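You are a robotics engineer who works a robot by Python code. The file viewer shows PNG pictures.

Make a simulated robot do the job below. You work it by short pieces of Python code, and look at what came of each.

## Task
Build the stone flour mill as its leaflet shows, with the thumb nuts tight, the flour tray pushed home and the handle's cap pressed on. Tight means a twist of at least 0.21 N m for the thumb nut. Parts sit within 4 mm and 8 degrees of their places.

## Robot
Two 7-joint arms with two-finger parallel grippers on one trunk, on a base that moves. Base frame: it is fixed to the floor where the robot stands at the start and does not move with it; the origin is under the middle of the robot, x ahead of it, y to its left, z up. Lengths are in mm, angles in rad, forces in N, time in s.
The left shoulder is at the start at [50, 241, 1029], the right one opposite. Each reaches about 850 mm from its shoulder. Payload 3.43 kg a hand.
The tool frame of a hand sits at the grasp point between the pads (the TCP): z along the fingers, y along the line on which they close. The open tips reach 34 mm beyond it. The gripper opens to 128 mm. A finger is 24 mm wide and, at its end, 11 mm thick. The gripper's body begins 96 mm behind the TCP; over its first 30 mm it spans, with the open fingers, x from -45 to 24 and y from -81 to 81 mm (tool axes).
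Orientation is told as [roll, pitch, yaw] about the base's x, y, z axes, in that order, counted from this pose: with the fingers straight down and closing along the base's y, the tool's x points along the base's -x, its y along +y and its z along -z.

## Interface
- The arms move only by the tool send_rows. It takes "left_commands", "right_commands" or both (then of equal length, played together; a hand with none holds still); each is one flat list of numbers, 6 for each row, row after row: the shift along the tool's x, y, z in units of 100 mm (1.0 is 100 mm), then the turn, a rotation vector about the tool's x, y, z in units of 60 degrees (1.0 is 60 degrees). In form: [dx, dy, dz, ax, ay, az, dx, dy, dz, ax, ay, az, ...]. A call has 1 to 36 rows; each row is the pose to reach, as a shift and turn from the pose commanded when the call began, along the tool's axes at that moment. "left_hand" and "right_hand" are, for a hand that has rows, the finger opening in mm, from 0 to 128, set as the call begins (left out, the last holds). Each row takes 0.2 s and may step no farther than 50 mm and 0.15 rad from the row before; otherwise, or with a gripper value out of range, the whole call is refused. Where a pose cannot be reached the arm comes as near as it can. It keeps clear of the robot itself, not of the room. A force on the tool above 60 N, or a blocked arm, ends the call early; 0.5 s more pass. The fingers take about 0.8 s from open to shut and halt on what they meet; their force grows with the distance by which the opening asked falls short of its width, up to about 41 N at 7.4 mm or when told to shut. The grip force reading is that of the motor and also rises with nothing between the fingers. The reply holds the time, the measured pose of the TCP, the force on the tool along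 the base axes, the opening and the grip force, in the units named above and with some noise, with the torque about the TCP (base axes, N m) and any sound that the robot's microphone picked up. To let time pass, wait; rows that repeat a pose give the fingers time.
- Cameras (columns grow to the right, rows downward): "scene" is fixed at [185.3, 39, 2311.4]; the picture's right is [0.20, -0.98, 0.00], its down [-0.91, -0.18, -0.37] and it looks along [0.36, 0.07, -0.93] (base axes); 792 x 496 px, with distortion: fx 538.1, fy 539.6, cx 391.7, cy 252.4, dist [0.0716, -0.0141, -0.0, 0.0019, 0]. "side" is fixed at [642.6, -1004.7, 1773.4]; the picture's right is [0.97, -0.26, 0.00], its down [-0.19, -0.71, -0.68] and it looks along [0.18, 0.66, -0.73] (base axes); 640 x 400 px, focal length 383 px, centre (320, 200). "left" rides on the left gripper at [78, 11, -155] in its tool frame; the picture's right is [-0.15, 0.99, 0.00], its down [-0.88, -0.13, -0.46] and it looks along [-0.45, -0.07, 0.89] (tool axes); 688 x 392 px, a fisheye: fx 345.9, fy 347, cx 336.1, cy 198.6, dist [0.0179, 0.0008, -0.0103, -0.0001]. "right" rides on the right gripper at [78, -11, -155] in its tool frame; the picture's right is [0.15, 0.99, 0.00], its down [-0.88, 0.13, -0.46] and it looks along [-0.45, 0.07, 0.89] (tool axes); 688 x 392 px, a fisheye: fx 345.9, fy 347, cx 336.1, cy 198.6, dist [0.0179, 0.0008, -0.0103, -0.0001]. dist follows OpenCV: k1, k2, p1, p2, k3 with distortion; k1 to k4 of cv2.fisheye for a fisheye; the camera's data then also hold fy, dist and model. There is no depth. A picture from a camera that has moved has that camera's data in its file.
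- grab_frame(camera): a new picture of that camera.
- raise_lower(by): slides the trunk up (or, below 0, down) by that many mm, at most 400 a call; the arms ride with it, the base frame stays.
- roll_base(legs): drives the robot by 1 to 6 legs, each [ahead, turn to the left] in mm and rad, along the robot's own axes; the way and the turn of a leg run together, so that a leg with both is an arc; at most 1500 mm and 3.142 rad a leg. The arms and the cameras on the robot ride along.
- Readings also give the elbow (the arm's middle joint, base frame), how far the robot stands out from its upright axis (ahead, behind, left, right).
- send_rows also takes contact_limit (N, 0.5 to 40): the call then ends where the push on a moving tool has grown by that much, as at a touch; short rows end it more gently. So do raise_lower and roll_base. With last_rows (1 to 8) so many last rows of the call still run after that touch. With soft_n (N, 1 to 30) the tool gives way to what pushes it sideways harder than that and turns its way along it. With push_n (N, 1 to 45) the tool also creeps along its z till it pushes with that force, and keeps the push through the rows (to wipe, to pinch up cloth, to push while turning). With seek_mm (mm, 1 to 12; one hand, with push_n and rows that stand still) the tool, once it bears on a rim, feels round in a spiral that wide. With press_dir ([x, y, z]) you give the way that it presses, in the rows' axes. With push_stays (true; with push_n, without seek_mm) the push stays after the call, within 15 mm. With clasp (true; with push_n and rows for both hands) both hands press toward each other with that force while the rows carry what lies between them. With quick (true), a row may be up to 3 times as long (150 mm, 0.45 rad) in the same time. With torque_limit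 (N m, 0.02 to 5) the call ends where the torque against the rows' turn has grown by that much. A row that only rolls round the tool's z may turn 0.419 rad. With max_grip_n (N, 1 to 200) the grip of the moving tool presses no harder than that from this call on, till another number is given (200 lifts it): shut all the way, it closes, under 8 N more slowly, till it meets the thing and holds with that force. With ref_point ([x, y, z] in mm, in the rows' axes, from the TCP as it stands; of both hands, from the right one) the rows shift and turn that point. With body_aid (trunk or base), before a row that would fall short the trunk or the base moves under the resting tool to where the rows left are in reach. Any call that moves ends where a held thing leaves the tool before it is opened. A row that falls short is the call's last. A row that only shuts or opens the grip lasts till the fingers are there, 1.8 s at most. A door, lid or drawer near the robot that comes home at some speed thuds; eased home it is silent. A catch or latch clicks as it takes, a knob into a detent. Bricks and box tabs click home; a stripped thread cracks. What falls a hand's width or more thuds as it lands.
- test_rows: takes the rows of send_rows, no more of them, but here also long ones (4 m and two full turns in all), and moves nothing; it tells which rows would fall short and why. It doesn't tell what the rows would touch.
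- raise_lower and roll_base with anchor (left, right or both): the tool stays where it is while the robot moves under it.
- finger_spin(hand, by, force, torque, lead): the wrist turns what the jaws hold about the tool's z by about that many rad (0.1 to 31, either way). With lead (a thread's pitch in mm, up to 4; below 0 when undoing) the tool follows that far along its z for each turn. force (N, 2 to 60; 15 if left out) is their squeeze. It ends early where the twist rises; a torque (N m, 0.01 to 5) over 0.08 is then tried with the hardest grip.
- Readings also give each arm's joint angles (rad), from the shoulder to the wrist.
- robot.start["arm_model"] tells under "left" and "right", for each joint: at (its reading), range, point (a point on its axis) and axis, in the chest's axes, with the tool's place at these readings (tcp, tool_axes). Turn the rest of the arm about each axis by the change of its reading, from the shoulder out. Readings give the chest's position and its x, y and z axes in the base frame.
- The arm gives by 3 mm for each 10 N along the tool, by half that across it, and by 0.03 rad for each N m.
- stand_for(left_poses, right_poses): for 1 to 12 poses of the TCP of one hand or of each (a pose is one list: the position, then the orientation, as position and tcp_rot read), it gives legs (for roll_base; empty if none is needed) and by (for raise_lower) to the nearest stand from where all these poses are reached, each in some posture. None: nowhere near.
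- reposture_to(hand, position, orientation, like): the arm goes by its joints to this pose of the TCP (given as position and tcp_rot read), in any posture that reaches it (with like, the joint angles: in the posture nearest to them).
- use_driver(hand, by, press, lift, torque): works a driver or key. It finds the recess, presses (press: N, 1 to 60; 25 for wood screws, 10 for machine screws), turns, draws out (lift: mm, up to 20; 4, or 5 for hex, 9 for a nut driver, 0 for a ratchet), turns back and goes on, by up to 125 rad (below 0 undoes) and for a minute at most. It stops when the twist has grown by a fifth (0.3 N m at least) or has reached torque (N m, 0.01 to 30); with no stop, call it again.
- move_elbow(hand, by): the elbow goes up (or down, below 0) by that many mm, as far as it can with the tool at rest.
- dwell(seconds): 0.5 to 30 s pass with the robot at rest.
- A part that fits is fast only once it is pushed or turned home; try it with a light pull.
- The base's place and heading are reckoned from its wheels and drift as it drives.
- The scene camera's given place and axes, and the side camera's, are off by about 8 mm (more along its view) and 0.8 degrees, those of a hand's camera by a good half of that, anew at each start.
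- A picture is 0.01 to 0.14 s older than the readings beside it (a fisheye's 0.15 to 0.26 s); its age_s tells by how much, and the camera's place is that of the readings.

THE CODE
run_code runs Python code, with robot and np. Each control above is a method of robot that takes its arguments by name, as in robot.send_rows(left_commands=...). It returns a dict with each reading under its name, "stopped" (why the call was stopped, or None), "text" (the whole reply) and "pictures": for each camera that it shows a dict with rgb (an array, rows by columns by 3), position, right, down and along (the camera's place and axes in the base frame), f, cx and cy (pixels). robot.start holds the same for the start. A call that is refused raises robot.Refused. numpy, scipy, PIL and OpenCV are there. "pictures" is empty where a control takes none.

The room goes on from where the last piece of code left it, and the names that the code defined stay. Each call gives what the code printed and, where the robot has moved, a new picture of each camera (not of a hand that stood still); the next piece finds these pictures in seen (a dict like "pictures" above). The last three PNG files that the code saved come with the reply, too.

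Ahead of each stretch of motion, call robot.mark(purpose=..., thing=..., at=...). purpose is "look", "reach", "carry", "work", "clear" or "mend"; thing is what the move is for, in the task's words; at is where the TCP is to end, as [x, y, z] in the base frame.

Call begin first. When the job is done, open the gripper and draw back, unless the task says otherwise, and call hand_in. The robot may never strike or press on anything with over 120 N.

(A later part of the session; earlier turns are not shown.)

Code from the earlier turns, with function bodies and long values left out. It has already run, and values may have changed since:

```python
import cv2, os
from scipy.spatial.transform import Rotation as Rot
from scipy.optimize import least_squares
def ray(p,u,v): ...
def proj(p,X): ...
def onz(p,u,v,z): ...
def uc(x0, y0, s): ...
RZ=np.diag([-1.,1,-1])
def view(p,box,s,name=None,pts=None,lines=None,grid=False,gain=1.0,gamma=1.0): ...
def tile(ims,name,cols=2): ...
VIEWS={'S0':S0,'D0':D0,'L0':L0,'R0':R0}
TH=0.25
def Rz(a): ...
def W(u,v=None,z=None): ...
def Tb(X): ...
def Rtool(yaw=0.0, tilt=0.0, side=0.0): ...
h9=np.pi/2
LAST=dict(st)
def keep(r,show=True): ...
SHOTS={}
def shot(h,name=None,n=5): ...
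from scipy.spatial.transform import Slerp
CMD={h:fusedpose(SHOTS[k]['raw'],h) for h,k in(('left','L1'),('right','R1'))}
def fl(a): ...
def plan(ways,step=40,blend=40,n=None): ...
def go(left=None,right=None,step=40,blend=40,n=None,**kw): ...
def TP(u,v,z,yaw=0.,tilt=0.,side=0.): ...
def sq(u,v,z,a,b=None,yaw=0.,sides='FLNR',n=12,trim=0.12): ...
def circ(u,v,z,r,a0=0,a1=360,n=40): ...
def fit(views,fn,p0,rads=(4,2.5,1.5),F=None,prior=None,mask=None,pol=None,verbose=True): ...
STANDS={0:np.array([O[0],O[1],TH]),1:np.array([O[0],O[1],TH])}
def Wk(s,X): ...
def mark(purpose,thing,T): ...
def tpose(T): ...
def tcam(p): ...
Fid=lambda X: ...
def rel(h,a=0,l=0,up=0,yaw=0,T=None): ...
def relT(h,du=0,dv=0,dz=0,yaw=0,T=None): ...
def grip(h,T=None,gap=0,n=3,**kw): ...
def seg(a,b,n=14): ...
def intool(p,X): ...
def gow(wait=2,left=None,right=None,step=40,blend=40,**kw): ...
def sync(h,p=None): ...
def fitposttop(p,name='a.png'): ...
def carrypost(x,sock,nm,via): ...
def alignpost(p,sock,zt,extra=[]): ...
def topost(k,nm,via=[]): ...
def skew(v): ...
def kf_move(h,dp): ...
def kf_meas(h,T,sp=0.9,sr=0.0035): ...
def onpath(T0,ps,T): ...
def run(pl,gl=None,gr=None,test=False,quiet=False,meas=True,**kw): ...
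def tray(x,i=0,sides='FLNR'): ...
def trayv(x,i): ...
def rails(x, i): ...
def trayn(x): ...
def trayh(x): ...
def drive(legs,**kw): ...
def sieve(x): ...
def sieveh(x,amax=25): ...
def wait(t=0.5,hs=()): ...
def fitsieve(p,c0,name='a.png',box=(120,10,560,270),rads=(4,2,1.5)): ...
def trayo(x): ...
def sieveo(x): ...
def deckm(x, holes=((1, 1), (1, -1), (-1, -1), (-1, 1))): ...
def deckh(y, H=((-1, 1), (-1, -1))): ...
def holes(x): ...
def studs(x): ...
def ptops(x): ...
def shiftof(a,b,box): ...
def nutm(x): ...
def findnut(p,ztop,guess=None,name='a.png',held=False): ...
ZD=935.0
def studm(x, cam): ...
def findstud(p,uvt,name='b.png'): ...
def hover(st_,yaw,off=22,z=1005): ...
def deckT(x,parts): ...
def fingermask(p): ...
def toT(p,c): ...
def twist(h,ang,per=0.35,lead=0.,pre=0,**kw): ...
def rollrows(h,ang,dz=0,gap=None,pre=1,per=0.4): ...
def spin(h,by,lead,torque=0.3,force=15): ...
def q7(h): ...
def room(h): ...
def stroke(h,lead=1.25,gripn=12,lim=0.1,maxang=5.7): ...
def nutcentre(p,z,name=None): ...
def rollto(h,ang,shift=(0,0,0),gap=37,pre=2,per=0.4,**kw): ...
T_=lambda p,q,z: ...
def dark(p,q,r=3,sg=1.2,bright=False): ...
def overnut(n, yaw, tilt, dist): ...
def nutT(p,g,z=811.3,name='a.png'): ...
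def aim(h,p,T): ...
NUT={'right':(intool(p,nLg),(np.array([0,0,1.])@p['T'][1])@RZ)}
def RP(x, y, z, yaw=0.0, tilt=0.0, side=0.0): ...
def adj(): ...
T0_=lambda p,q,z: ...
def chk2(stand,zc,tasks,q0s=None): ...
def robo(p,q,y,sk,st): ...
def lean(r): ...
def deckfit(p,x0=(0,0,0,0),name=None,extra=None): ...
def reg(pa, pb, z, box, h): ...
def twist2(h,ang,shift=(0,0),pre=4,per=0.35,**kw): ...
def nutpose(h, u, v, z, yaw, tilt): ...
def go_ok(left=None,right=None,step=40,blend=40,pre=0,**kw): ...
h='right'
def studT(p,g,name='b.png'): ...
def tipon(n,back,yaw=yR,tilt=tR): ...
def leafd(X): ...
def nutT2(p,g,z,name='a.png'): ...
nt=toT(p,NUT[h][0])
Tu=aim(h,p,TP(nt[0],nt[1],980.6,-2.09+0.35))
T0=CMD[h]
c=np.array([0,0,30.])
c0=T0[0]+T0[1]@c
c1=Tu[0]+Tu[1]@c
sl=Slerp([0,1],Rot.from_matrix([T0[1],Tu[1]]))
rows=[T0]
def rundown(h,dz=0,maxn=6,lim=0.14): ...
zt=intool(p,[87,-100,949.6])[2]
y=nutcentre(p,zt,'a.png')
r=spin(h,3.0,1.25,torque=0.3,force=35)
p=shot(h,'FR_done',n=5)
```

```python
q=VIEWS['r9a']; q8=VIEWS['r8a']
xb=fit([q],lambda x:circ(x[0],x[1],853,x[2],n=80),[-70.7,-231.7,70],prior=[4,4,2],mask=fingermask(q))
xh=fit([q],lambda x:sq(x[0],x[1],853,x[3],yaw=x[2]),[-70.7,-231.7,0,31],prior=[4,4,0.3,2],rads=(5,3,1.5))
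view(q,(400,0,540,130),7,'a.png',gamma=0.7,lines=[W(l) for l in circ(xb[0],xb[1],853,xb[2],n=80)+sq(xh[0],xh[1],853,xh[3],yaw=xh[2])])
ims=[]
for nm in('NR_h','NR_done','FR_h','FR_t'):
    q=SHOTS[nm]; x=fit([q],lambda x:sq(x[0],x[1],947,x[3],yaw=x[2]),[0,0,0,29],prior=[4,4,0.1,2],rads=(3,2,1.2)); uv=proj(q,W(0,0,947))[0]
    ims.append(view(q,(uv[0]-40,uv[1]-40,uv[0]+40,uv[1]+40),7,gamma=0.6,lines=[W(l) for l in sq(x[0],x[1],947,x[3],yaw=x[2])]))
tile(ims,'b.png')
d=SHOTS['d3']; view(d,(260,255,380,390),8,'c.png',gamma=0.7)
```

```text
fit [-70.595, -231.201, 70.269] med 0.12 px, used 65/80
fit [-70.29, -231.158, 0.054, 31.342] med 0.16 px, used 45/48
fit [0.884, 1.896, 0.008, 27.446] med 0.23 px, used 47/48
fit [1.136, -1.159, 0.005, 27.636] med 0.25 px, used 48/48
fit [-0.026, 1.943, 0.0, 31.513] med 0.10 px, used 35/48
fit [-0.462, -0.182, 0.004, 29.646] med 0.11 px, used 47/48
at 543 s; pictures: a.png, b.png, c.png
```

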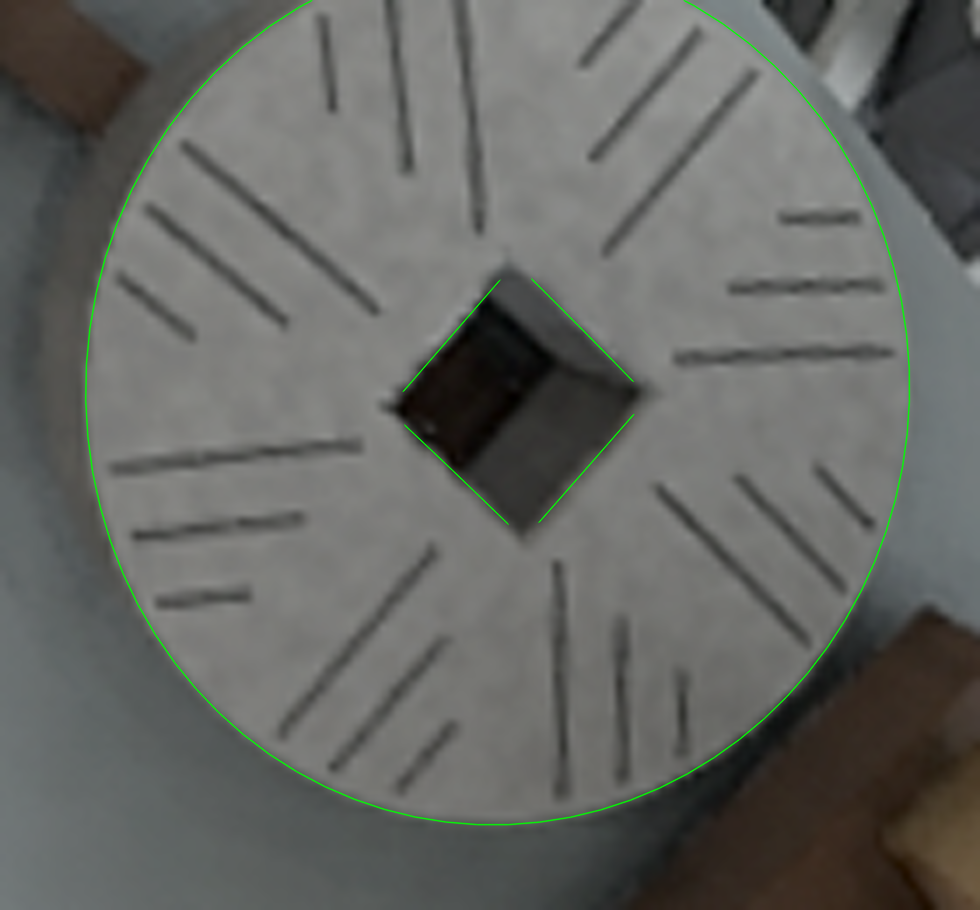

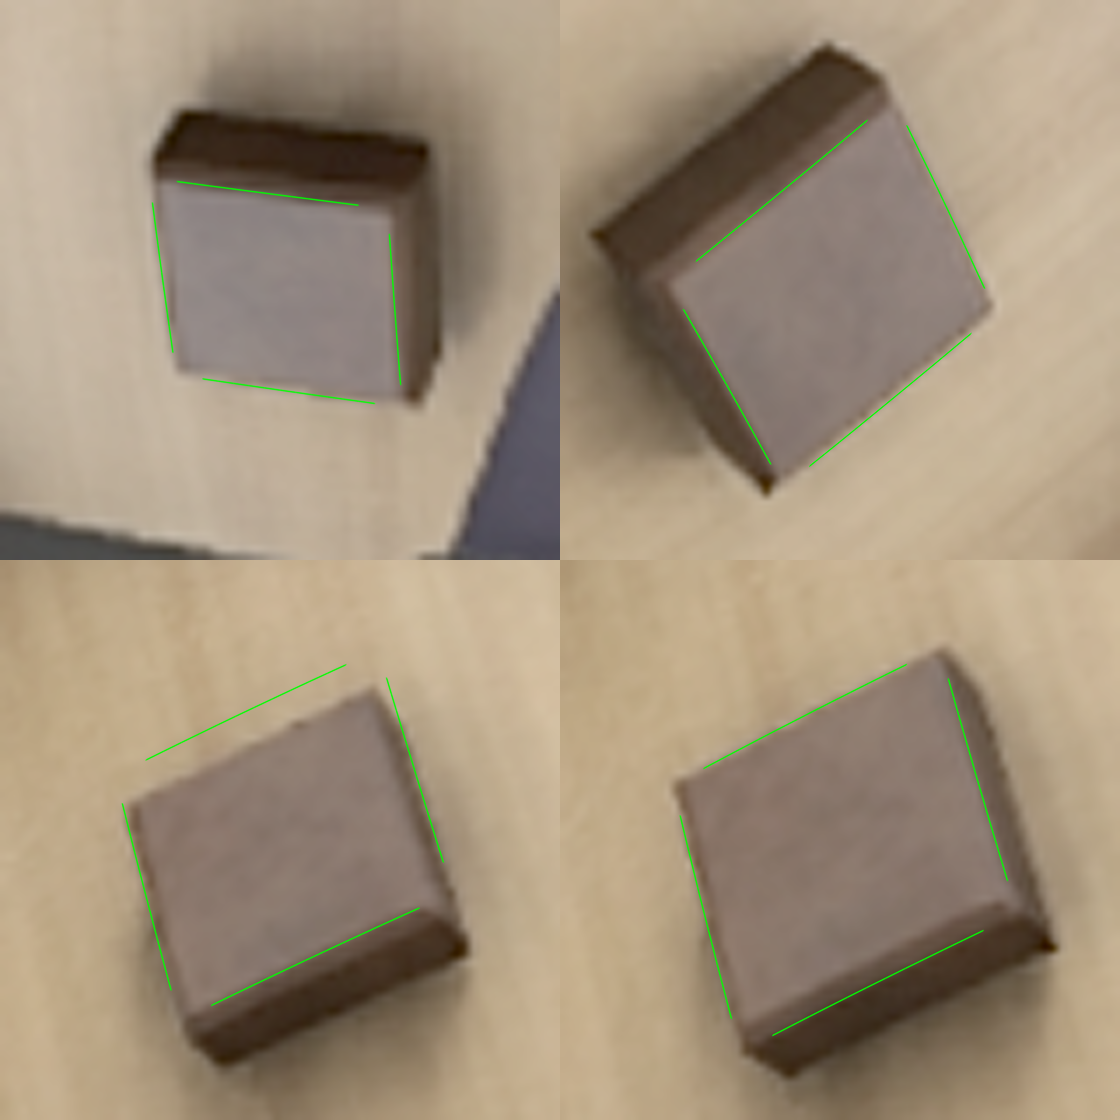

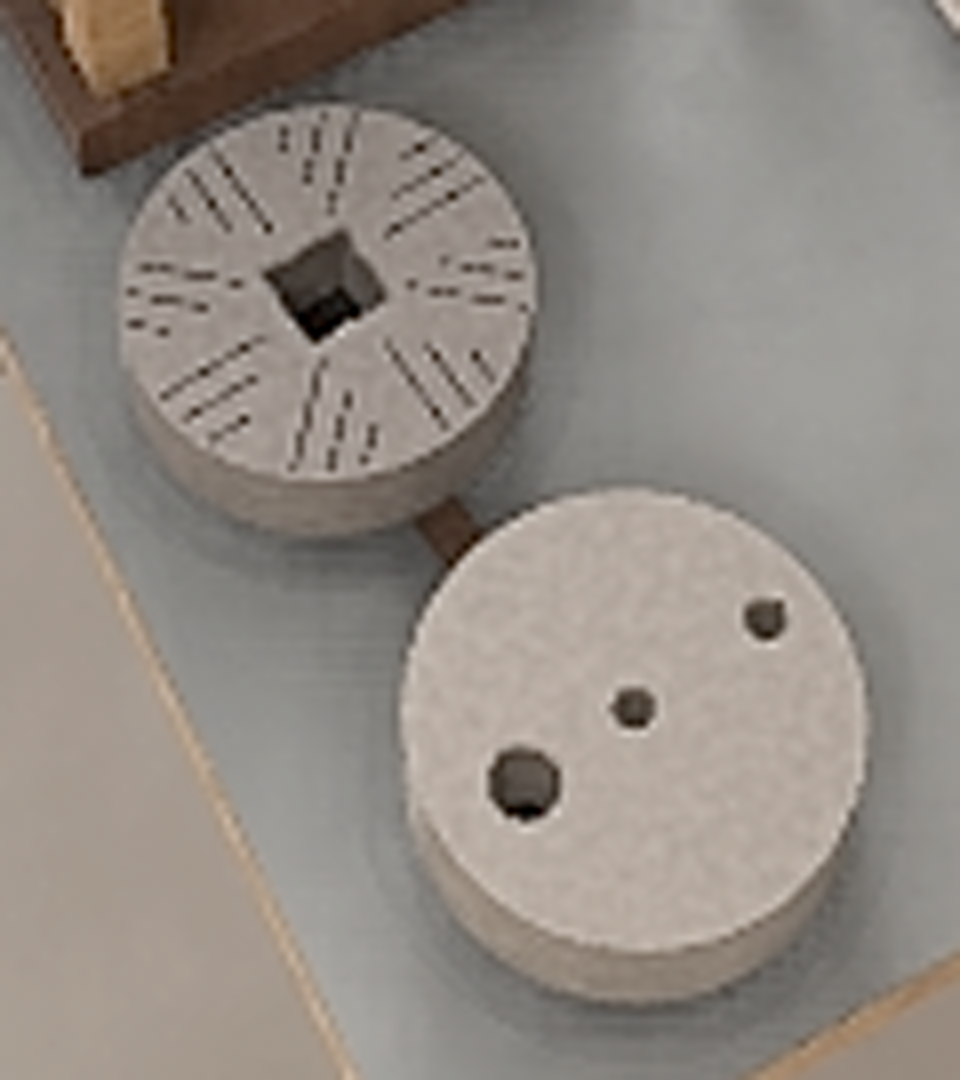

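```python
d=SHOTS['d3']; s2=STANDS[3]  # the side picture is in the fixed frame of the start
Fs=lambda X:Wk(STANDS[0],np.array(X,float))
for nm,c,zt in(('bed',(-70.5,-231.4),853),('run',(-57,-408),856.6)):
    x=fit([d],lambda x:circ(c[0]+x[0],c[1]+x[1],zt,70,n=60)+circ(c[0]+x[0],c[1]+x[1],x[2],70,215,300,25),[0,0,zt-36],F=Fs,prior=[3,3,20],rads=(2.5,1.5)); print(nm,'thick',zt-x[2])
def bedgrasp(c,yaw,z):
    e=np.array([np.cos(yaw),np.sin(yaw)])*42.8; return TP(c[0]+e[0],c[1]+e[1],z,yaw-h9)
Th=bedgrasp((-70.4,-231.2),0.054,912); mark('reach','bed stone',bedgrasp((-70.4,-231.2),0.054,869))
w=[relT(h,dz=55),relT(h,dz=95,T=Th),Th]
pl=plan({h:w},34,45); r=run({h:pl[h][:3]},quiet=True,meas=False) if False else None
r=go_ok(right=w,step=34,blend=45,gr=44)
wait(0.5,[h]); p=shot(h,'bed_h')
xb=fit([p],lambda x:circ(x[0],x[1],853,x[2],n=80),[-70.7,-231.7,70],prior=[4,4,2],mask=fingermask(p))
xh=fit([p],lambda x:sq(x[0],x[1],853,x[3],yaw=x[2]),[xb[0],xb[1],0.054,31.4],prior=[4,4,0.3,2],rads=(3,2,1.5),mask=fingermask(p))
view(p,(120,0,460,290),3.5,'a.png',gamma=0.7,lines=[W(l) for l in circ(xb[0],xb[1],853,xb[2],n=80)+sq(xh[0],xh[1],853,xh[3],yaw=xh[2])]); print(tpose(p['T']))
```

```text
fit [-0.816, -1.807, 813.089] med 0.15 px, used 80/85
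bed thick 39.91103312981011
fit [-0.502, -0.839, 811.459] med 0.16 px, used 83/85
run thick 45.141460168906406
t=545.8 stopped=None
 r T[ -27.9 -229.7  911.6] err[-0.2 -0.9 -0.4] rot[ 4. -1. -2.] F[ 0.9 -0.5  0.3] M[0.01 0.04 0.04] gap 44.1 grip 0.0 q[ 1.44  0.76 -1.52  2.26 -1.68  1.6   0.22]
 right joints allow a turn about the tool's z of: [2.793, -3.142] | stops so far: 3
fit [-71.645, -233.963, 70.268] med 0.12 px, used 55/80
fit [-71.699, -233.664, 0.081, 30.781] med 0.23 px, used 24/48
[ -28.71 -230.33  912.9     0.      0.     -1.52]
at 546 s; pictures: scene, right, side, a.png
```

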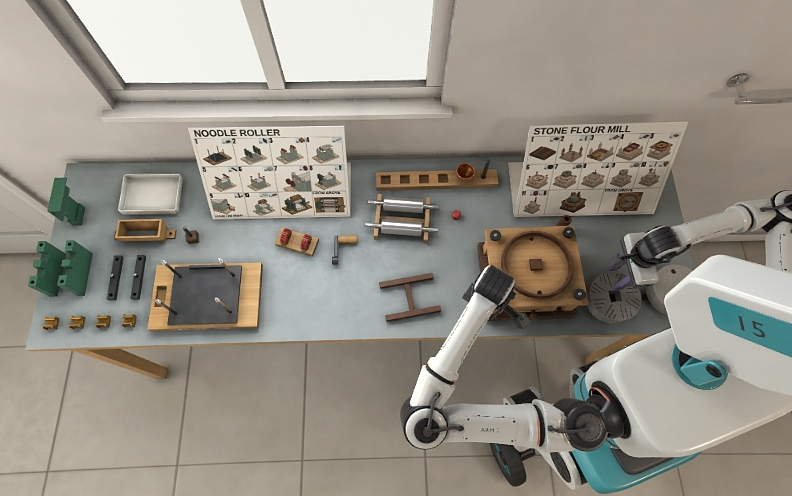

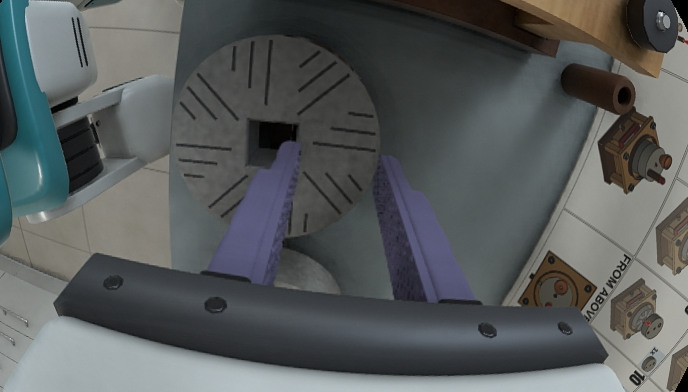

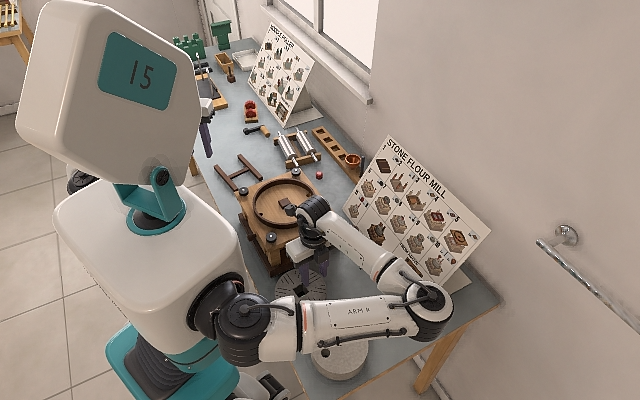

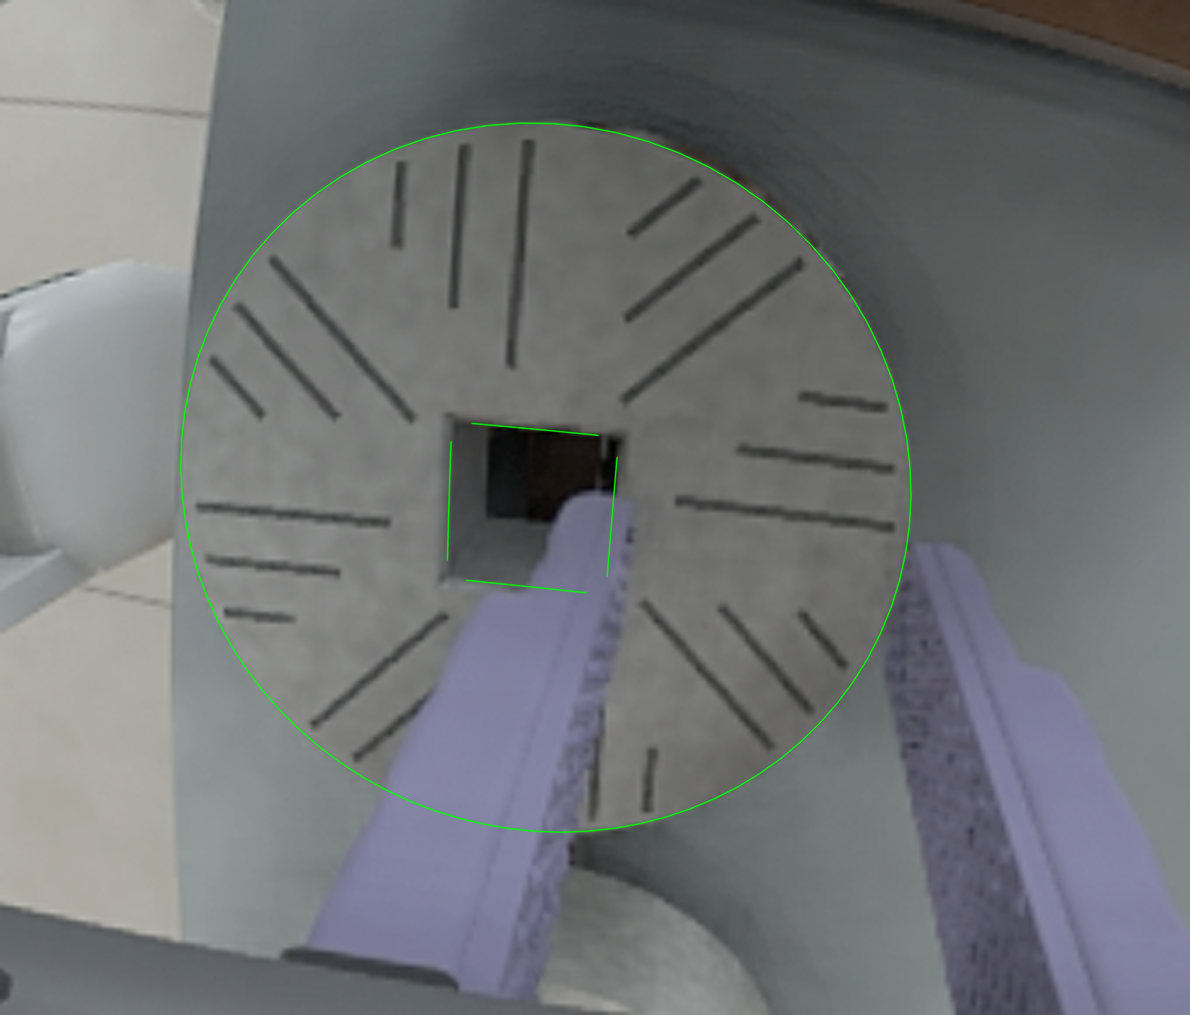

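```python
A=uc(120,0,3.5)
G=[((529,143),(511,366)),((802,263),(624,401)),((891,527),(678,501)),((772,747),(643,602)),((313,725),(447,615)),((199,507),(388,522)),((272,258),(413,419)),((464,147),(453,305)),((755,217),(626,319)),((891,469),(740,449)),((812,712),(722,607)),((209,560),(338,573)),((238,305),(337,417))]
for a,b in G:
    X,Y=[Tb(onz(p,*A(*q),853))[:2]-xb[:2] for q in(a,b)]; dd=X-Y; an=np.arctan2(dd[1],dd[0]); k=round((an-0.06)/(np.pi/4)); R=Rz(-an)[:2,:2]
    print(k,round(an-k*np.pi/4,3),R@X,R@Y)
print([Tb(onz(p,*A(*q),853))[:2]-xb[:2] for q in((449,415),(626,434),(443,581))])
# finger profile
for q in((598,492),(533,590),(483,597),(935,545),(1018,665),(1058,672)):
    o,dd=ray(tcam(p),*A(*q)); X=o+dd*(12-o[0])/dd[0]; print(q,X.round(1))
```

```text
2 0.077 [66.51  5.07] [26.84  5.07]
1 0.081 [66.82  4.7 ] [27.02  4.7 ]
0 0.077 [66.78  4.94] [27.25  4.94]
-1 0.083 [67.08  4.75] [27.2   4.75]
-3 0.066 [66.84  5.78] [26.79  5.78]
-4 0.088 [66.53  4.72] [27.19  4.72]
3 0.076 [66.78  5.2 ] [26.98  5.2 ]
2 0.079 [65.08 16.25] [37.02 16.25]
1 0.084 [65.42 15.75] [36.83 15.75]
0 0.072 [64.85 16.25] [37.22 16.25]
-1 0.081 [65.69 15.92] [37.26 15.92]
-4 0.075 [64.83 16.52] [37.24 16.52]
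3 0.078 [65.14 16.11] [36.85 16.11]
[array([-17.22,  15.48]), array([15.31, 17.68]), array([-14.78, -17.06])]
(598, 492) [ 12.  -28.7  34.7]
(533, 590) [ 12.  -32.   -8.3]
(483, 597) [ 12.  -37.7 -12.6]
(935, 545) [12.  26.5 32.8]
(1018, 665) [ 12.   31.8 -10.4]
(1058, 672) [ 12.   37.3 -10.7]
at 546 s; pictures: none, as the robot has not moved
```

```python
def bedgrasp(c,yaw,z):
    e=np.array([np.cos(yaw),np.sin(yaw)])*43.0; return TP(c[0]+e[0],c[1]+e[1],z,yaw-h9)
Tg=aim(h,p,bedgrasp(xb[:2],0.078,866.5))
r=go(right=[relT(h,dz=34,T=Tg),Tg],step=10,blend=4,gr=70,contact_limit=8)
p=shot(h,'bed_in',n=3); view(p,(120,0,460,290),3,'a.png',gamma=0.7); print(tpose(p['T']))
```

```text
t=548.8 stopped=None
 r T[ -27.9 -230.4  866.6] err[ 0.  -0.8  1.4] rot[-2.  2. -1.] F[ 0.6 -0.2  0.1] M[-0.03  0.04  0.  ] gap 70.4 grip 0.0 q[ 1.35  0.74 -1.61  2.22 -1.81  1.52  0.18]
 right joints allow a turn about the tool's z of: [2.793, -3.142] | stops so far: 3
[ -27.69 -229.7   866.32   -0.     -0.     -1.49]
at 549 s; pictures: scene, right, side, a.png
```

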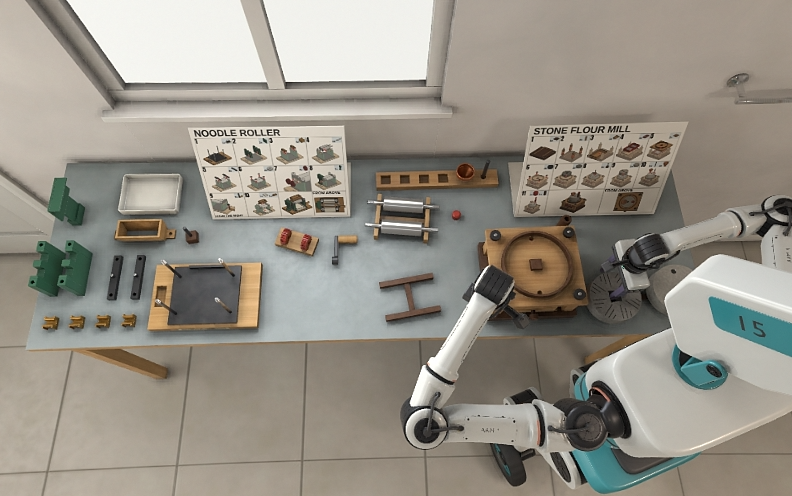

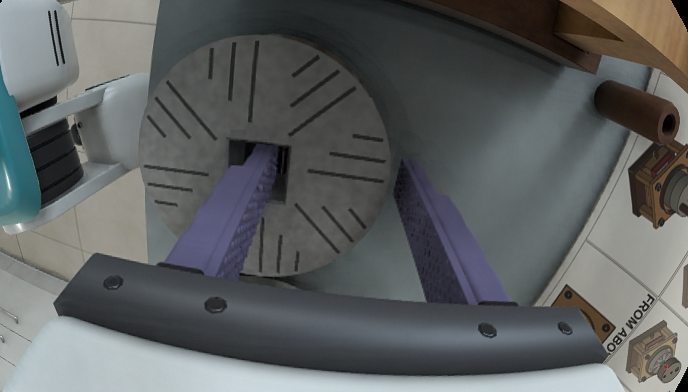

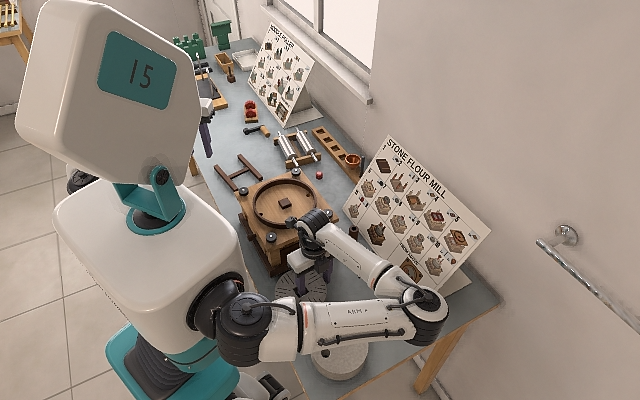

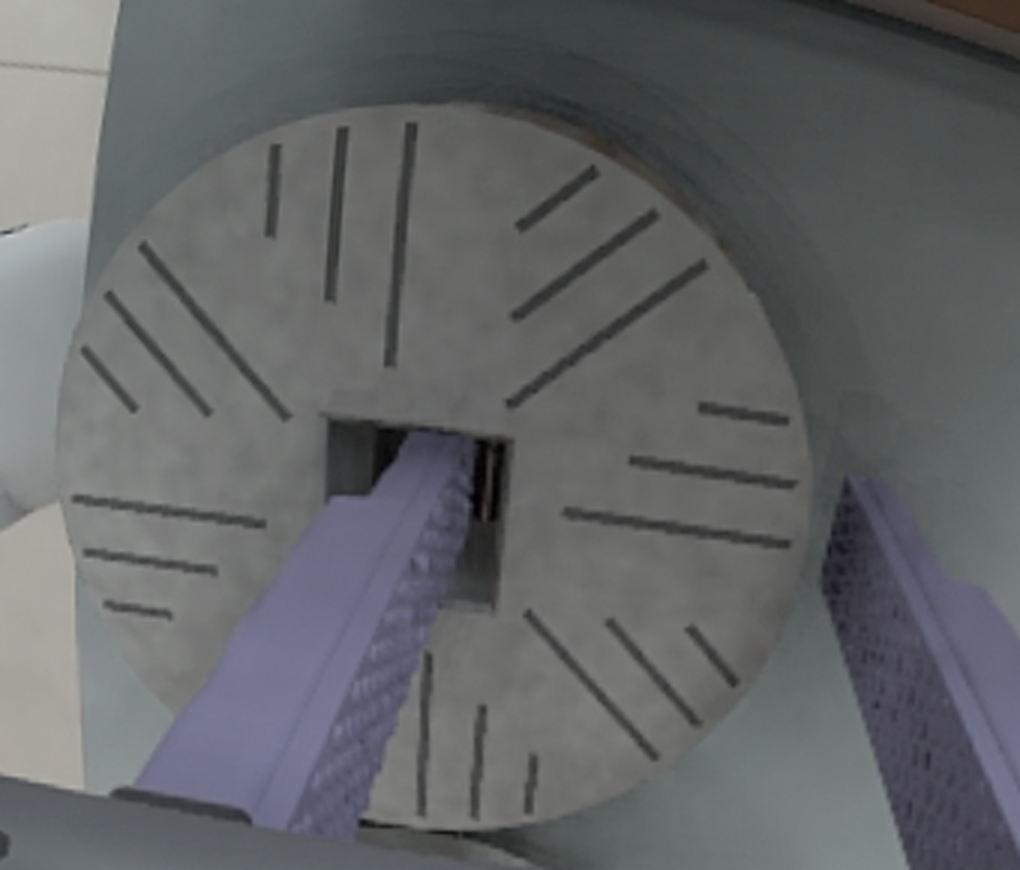

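```python
from scipy.ndimage import map_coordinates
GRO=[]
for k in range(8):
    for off,a0,a1 in((5,30,64),(16,40,62),(27,49,58)):
        GRO.append(seg([a0,off,0],[a1,off,0],8 if off<20 else 4)@Rz(k*np.pi/4).T)
def stonepts(x,L): return [l@(Rot.from_rotvec([x[3],x[4],0]).as_matrix()@Rz(x[5])).T+x[:3] for l in L]
def bedfit(p,x0,name=None,prior=(5,5,4,.05,.05,.05)):
    g=cv2.GaussianBlur(p['rgb'].astype(np.float32).mean(2),(0,0),0.7); m=fingermask(p); x=np.array(x0,float)
    for rad in(6,3,2):
        Q=[];N=[];w=[]
        for l in stonepts(x,GRO):
            q=proj(p,W(l)); t=q[-1]-q[0]; n=np.array([-t[1],t[0]])/np.linalg.norm(t); s=np.linspace(-rad,rad,int(rad*8)+1)
            for a in q:
                pr=map_coordinates(g,(a+s[:,None]*n).T[::-1],order=1,mode='nearest'); i=pr.argmin(); lo=(pr<(pr.min()+np.percentile(pr,85))/2); ww=np.where(lo,(pr.min()+np.percentile(pr,85))/2-pr,0)+1e-9
                Q.append(a+n*(ww@s)/ww.sum()); N.append(n); w.append(float(0<i<len(s)-1 and pr.min()<0.8*np.percentile(pr,85) and m(a[None])[0] and 2<a[1]<255))
        Q,N,w=map(np.array,(Q,N,w))
        f=lambda y:np.concatenate([((proj(p,W(np.vstack(stonepts(y,GRO))))-Q)*N).sum(1)*w,(y-x0)/np.array(prior)*0.3])
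        s_=least_squares(f,x,loss='cauchy',f_scale=0.4,x_scale=[1,1,1,.01,.01,.01]); x=s_.x
    rr=s_.fun[:len(w)][w>0]; print('bed',x[:3].round(2),(x[3:]*1e3).round(1),'med %.2f n %d'%(np.median(np.abs(rr)),len(rr)))
    if name: view(p,(110,0,460,290),3,name,gamma=0.7,lines=[W(l) for l in stonepts(x,GRO+circ(0,0,0,70,n=80))])
    return x
x0=bedfit(SHOTS['bed_h'],[xb[0],xb[1],853,0,0,0.078]); x0=bedfit(p,x0)
def inhand(p,x): return intool(p,x[:3]),Rot.from_matrix((p['T'][1]@RZ).T@Rz(TH)@Rot.from_rotvec([x[3],x[4],0]).as_matrix()@Rz(x[5])).as_euler('xyz')*1e3
print(inhand(p,x0))
r=grip(h,gap=0,n=4); p=shot(h,'bed_g'); x1=bedfit(p,x0); print(inhand(p,x1))
mark('carry','bed stone',TP(43,0,988.5))
r=go(right=[relT(h,dz=22)],step=5); wait(0.5); print(LAST['right_mean force'],LAST['right_torque'])
p=shot(h,'bed_l'); x2=bedfit(p,x1+[0,0,p['T'][0][2]-SHOTS['bed_g']['T'][0][2],0,0,0],'a.png'); print(inhand(p,x2),tpose(p['T']),tpose(CMD[h]))
```

```text
bed [ -71.59 -233.65  854.25] [ 1.7 -0.7 78.5] med 0.09 n 135
bed [ -70.9  -233.96  853.06] [ 1.2 -0.4 78.7] med 0.07 n 129
(array([  0.79, -43.37, -13.4 ]), array([   4.43,   -3.44, 1570.35]))
t=550.1 stopped=None
 r T[ -28.4 -230.3  866.5] err[-0.5 -0.5  0.9] rot[-1.  3. -1.] F[-0.2 -0.7  0.1] M[0.02 0.04 0.  ] gap 54.2 grip 40.5 q[ 1.35  0.74 -1.61  2.22 -1.81  1.52  0.18]
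 right joints allow a turn about the tool's z of: [2.793, -3.142] | stops so far: 3
bed [ -70.83 -233.87  854.2 ] [ 0.5  0.1 78.5] med 0.07 n 129
(array([  0.76, -42.8 , -12.22]), array([   3.7 ,   -4.38, 1570.06]))
t=552.6 stopped=None
 r T[ -26.2 -230.7  888. ] err[ 1.9 -0.7  0.2] rot[-3.  1. -3.] F[ -0.4   0.1 -15.6] M[ 0.06 -0.67 -0.02] gap 54.2 grip 40.8 q[ 1.39  0.75 -1.57  2.24 -1.75  1.56  0.19]
 right joints allow a turn about the tool's z of: [2.793, -3.142] | stops so far: 3
[-0.24, -0.14, -15.38] [0.23, -0.61, 0.0]
bed [ -69.75 -234.79  875.92] [-0.7 -2.  78.3] med 0.08 n 129
(array([  0.76, -42.8 , -12.18]), array([   3.59,   -4.26, 1569.96])) [ -27.12 -230.59  888.     -0.     -0.     -1.49] [ -28.07 -229.95  887.78   -0.     -0.     -1.49]
at 553 s; pictures: scene, right, side, a.png
```

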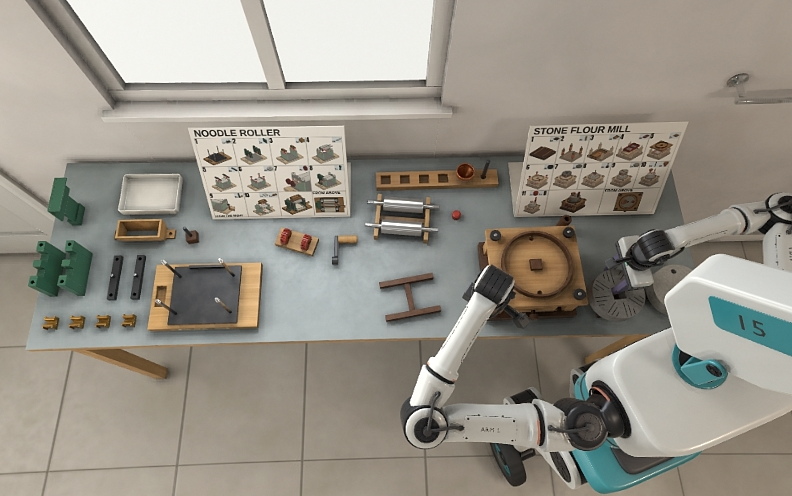

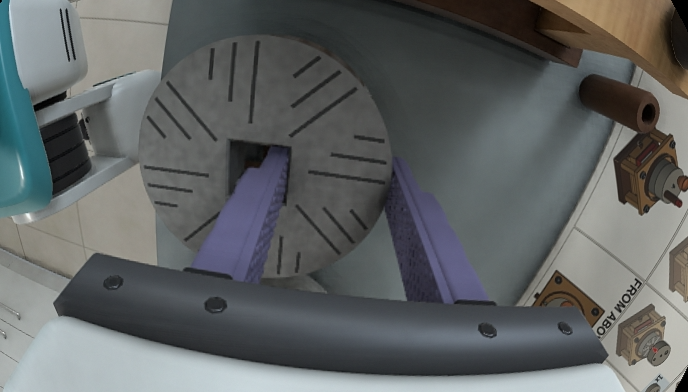

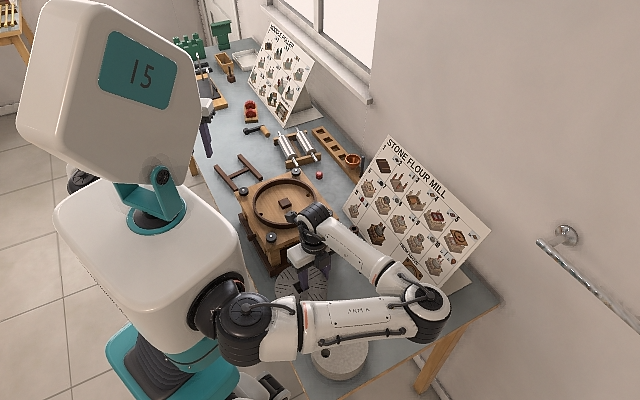

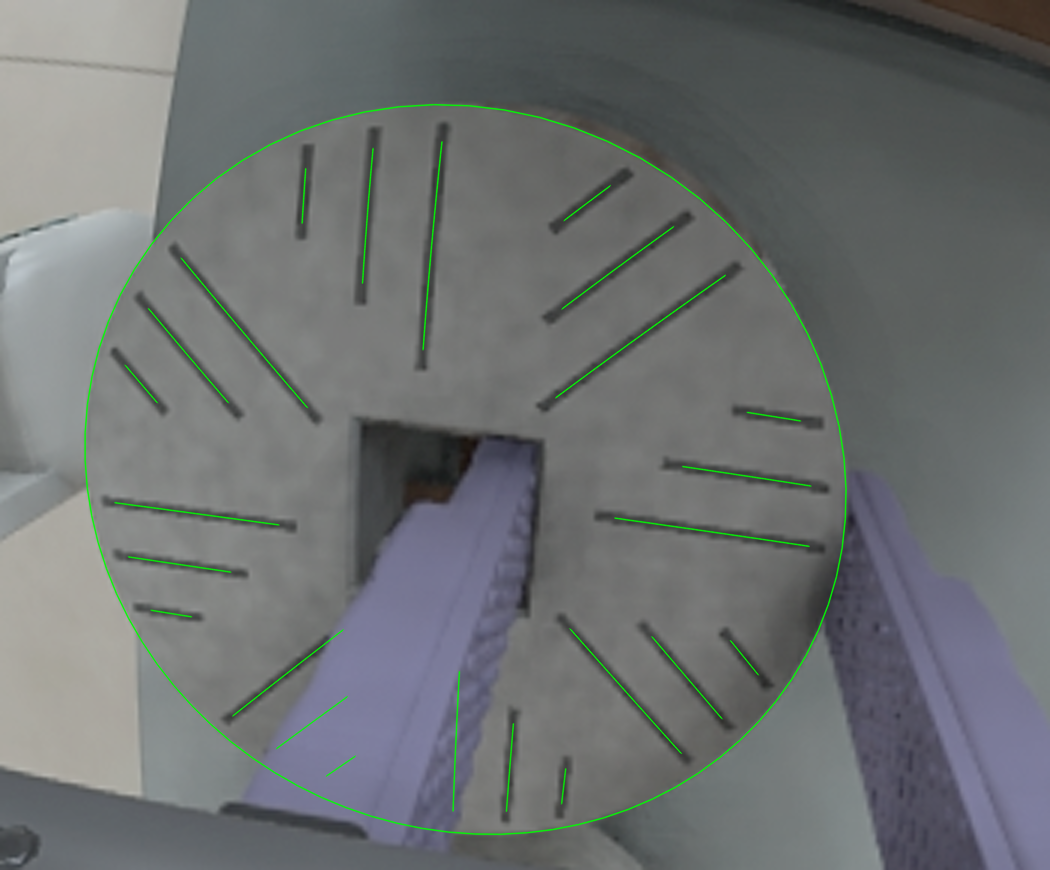

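```python
BED=inhand(p,x2)[0]
def bedpose(u,v,ztop,yaw): R=Rtool(yaw-h9); return (W(u,v,ztop)-R@Fid(BED),R)
Th=bedpose(0,0,1002,0.004)
w=[relT(h,dz=140),relT(h,dz=22,T=Th),Th]
pl=plan({h:w},26,35); print([Tb(T[0]+T[1]@Fid(BED)).round().tolist() for T in pl[h]])
r=go_ok(right=w,step=26,blend=35); wait(0.5)
p=shot(h,'bed_o'); c=toT(p,BED); x3=bedfit(p,[*c,0,0,0.004]); print(inhand(p,x3),tpose(p['T']),tpose(CMD[h]))
view(p,(60,0,600,300),2.5,'a.png',gamma=0.7,lines=[W(l) for l in circ(0,0,955.5,86.7,n=90)+circ(0,0,955.5,92.4,n=90)+sq(0,0,ZD,220,244,trim=0)+sum([circ(a*88,b*100,949.5,14.6) for a in(1,-1) for b in(1,-1)],[])+circ(77.5,0,ZD,6.5)])
```

```text
[[-71.0, -234.0, 882.0], [-71.0, -234.0, 902.0], [-71.0, -234.0, 927.0], [-71.0, -234.0, 953.0], [-71.0, -234.0, 979.0], [-69.0, -229.0, 1004.0], [-63.0, -208.0, 1016.0], [-55.0, -183.0, 1018.0], [-48.0, -158.0, 1018.0], [-40.0, -133.0, 1019.0], [-33.0, -108.0, 1020.0], [-25.0, -83.0, 1021.0], [-17.0, -58.0, 1022.0], [-10.0, -33.0, 1023.0], [-2.0, -8.0, 1023.0], [0.0, 0.0, 1008.0], [0.0, 0.0, 1002.0]]
t=557.2 stopped=None
 r T[  42.7    2.6 1014. ] err[-0.1  1.6 -0.2] rot[-7.  2.  2.] F[ -0.    0.6 -15.3] M[ 0.02 -0.65  0.02] gap 54.2 grip 41.1 q[ 1.7  -0.01 -1.48  1.22 -1.49  1.71  0.  ]
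 right joints allow a turn about the tool's z of: [2.967, -2.967] | stops so far: 3
bed [  -0.26    1.34 1002.79] [-3.8 -2.3  6.2] med 0.07 n 129
(array([  0.79, -42.8 , -12.19]), array([   4.04,   -4.37, 1570.04])) [  42.56    2.52 1014.88   -0.     -0.01   -1.56] [  42.79    0.94 1014.18    0.      0.     -1.57]
at 558 s; pictures: scene, right, side, a.png
```

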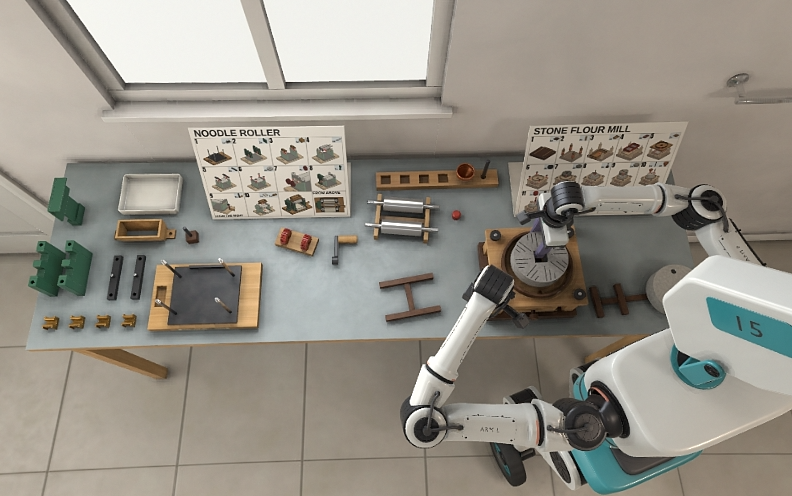

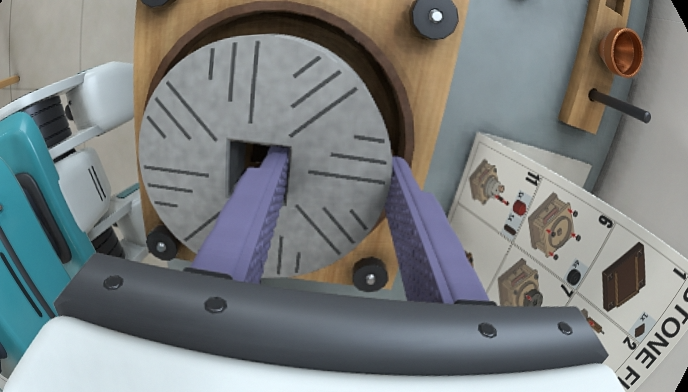

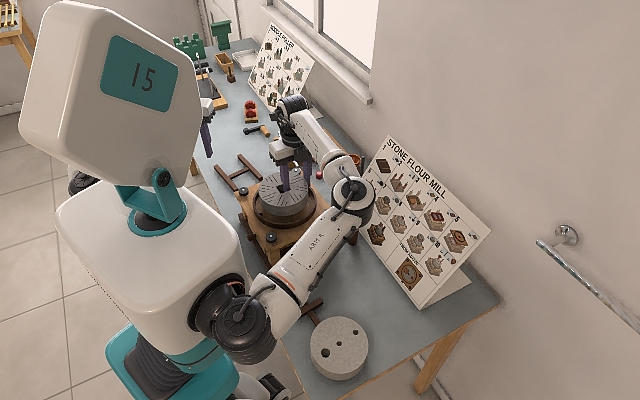

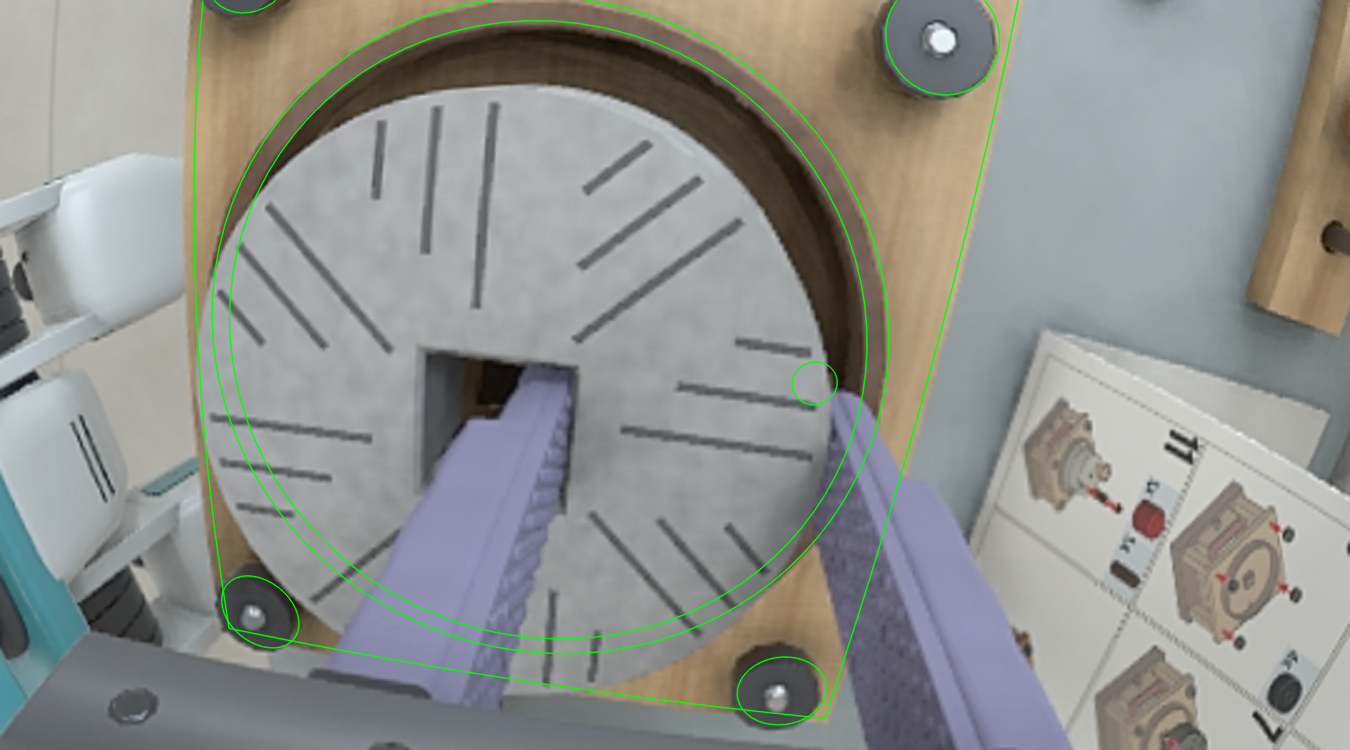

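```python
A=uc(60,0,2.5); uvs=np.array([A(941,40),A(254,616),A(777,697)]); nom=np.array([[88,100,0],[-88,-100,0],[88,-100,0.]])
s_=least_squares(lambda x:(proj(p,W(nom@Rz(x[2]).T+[x[0],x[1],x[3]]))-uvs).ravel(),[0,0,0,954],x_scale=[1,1,.01,1]); print('studs',s_.x,s_.x[2]*1e3,s_.fun)
zr=s_.x[3]+1.5
xr=fit([p],lambda x:circ(x[0],x[1],x[2],92.4,5,160,50)+circ(x[0],x[1],x[2],86.7,15,150,50),[-1,-1,zr],prior=[4,4,0.7],rads=(3,2,1.2))
view(p,(60,0,600,300),2.5,'a.png',gamma=0.7,lines=[W(l) for l in circ(xr[0],xr[1],xr[2],86.7,n=90)+circ(xr[0],xr[1],xr[2],92.4,n=90)])
view(p,(220,130,300,190),12,'b.png',gamma=0.5,lines=[W(l) for l in sq(xr[0],xr[1],ZD,30,trim=0)+sq(xr[0],xr[1],945.5,30,trim=0)])
```

```text
studs [ -1.07  -0.89  -0.   951.14] -2.707765001330608 [ 0.    0.   -0.01  0.01 -0.   -0.02]
fit [-0.786, -1.386, 957.069] med 0.25 px, used 91/100
at 558 s; pictures: a.png, b.png
```

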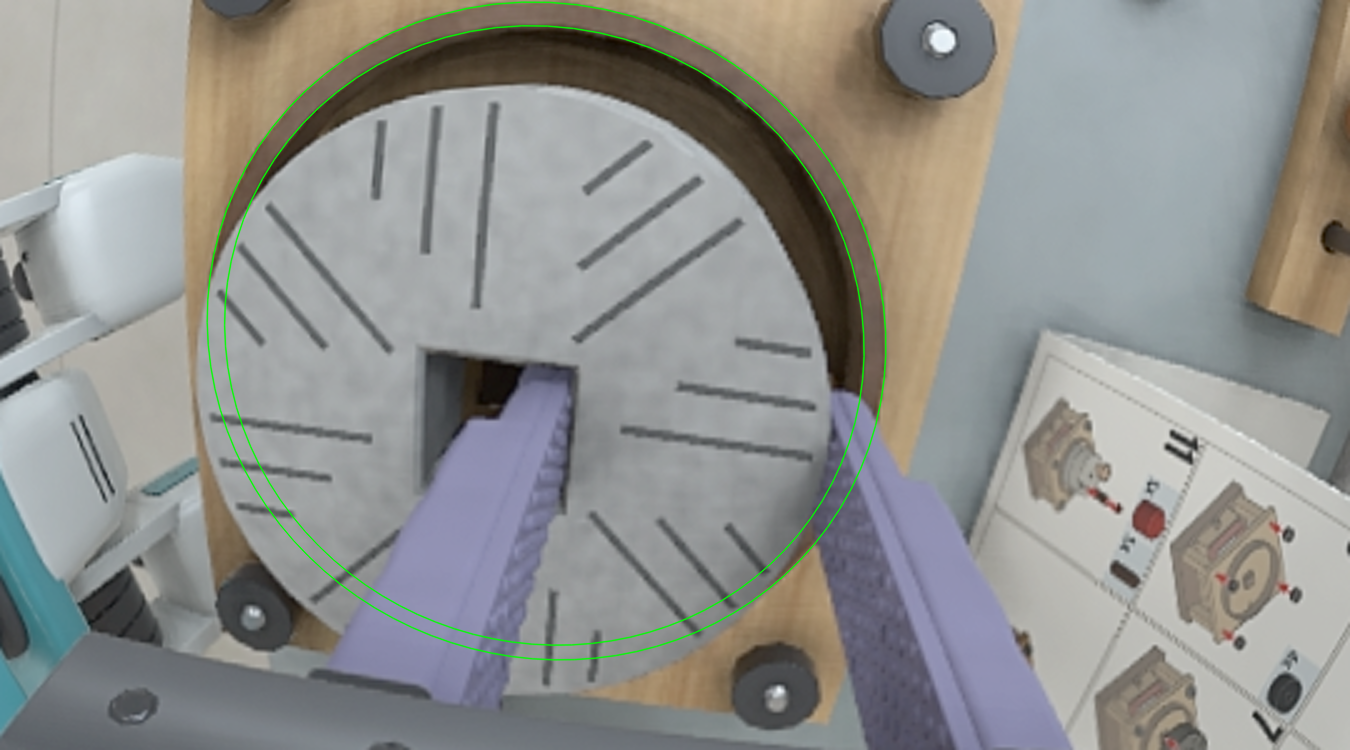

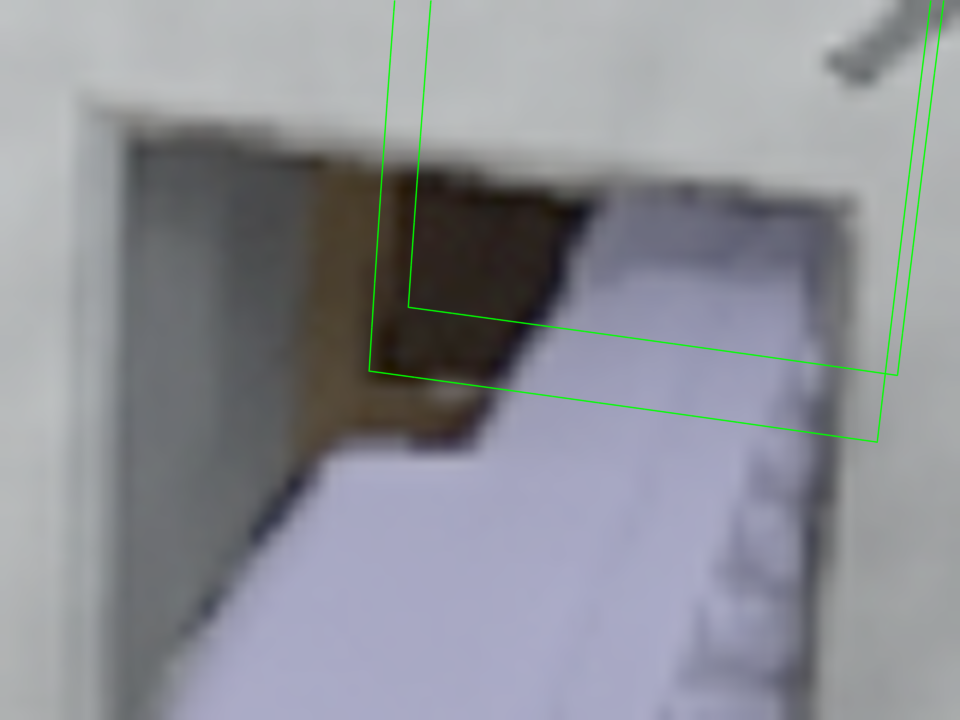

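```python
c=toT(p,BED); yaw0=tpose(p['T'])[5]
Ta=aim(h,p,(W(-0.85,-1.2,c[2]-8)-Rtool(yaw0-0.007)@Fid(BED),Rtool(yaw0-0.007)))
r=go(right=[Ta,relT(h,dz=-26,T=Ta)],step=5,blend=3,contact_limit=9)
wait(0.5); print(LAST['right_mean force'])
p=shot(h,'bed_d'); c=toT(p,BED); x4=bedfit(p,[*c,0,0,0.0]); print(inhand(p,x4),tpose(p['T']),tpose(CMD[h]))
view(p,(60,0,600,300),2.5,'a.png',gamma=0.7,lines=[W(l) for l in circ(x4[0],x4[1],x4[2]-20,86.7,n=90)+circ(x4[0],x4[1],x4[2]-20,92.4,n=90)])
```

```text
t=560.0 stopped=stopped in row 9 (right hand): the force on the tool changed by as much as was asked; the commanded pose now lies on the row's line, as far along as the tool got
 r T[ 43.4  -2.4 988. ] err[ 1.2 -0.3  0. ] rot[-9.  7. -1.] F[ -0.4   3.2 -13.3] M[-0.05 -0.58 -0.06] gap 54.2 grip 41.1 q[ 1.65  0.02 -1.5   1.26 -1.51  1.66  0.03]
 right joints allow a turn about the tool's z of: [2.967, -2.967] | stops so far: 3 | stopped in row 9 (right hand): the force on the tool changed by as much as was asked; the commanded pose now lies on the row's line, as far along as the tool got
[-0.76, 2.07, -13.65]
bed [  0.02  -2.93 976.44] [ 7.3  1.7 -3.9] med 0.08 n 129
(array([  0.8 , -42.82, -12.27]), array([   2.93,   -3.39, 1570.15])) [ 42.9   -2.32 988.5   -0.01   0.    -1.57] [ 42.18  -2.02 988.     0.     0.01  -1.57]
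at 561 s; pictures: scene, right, side, a.png
```

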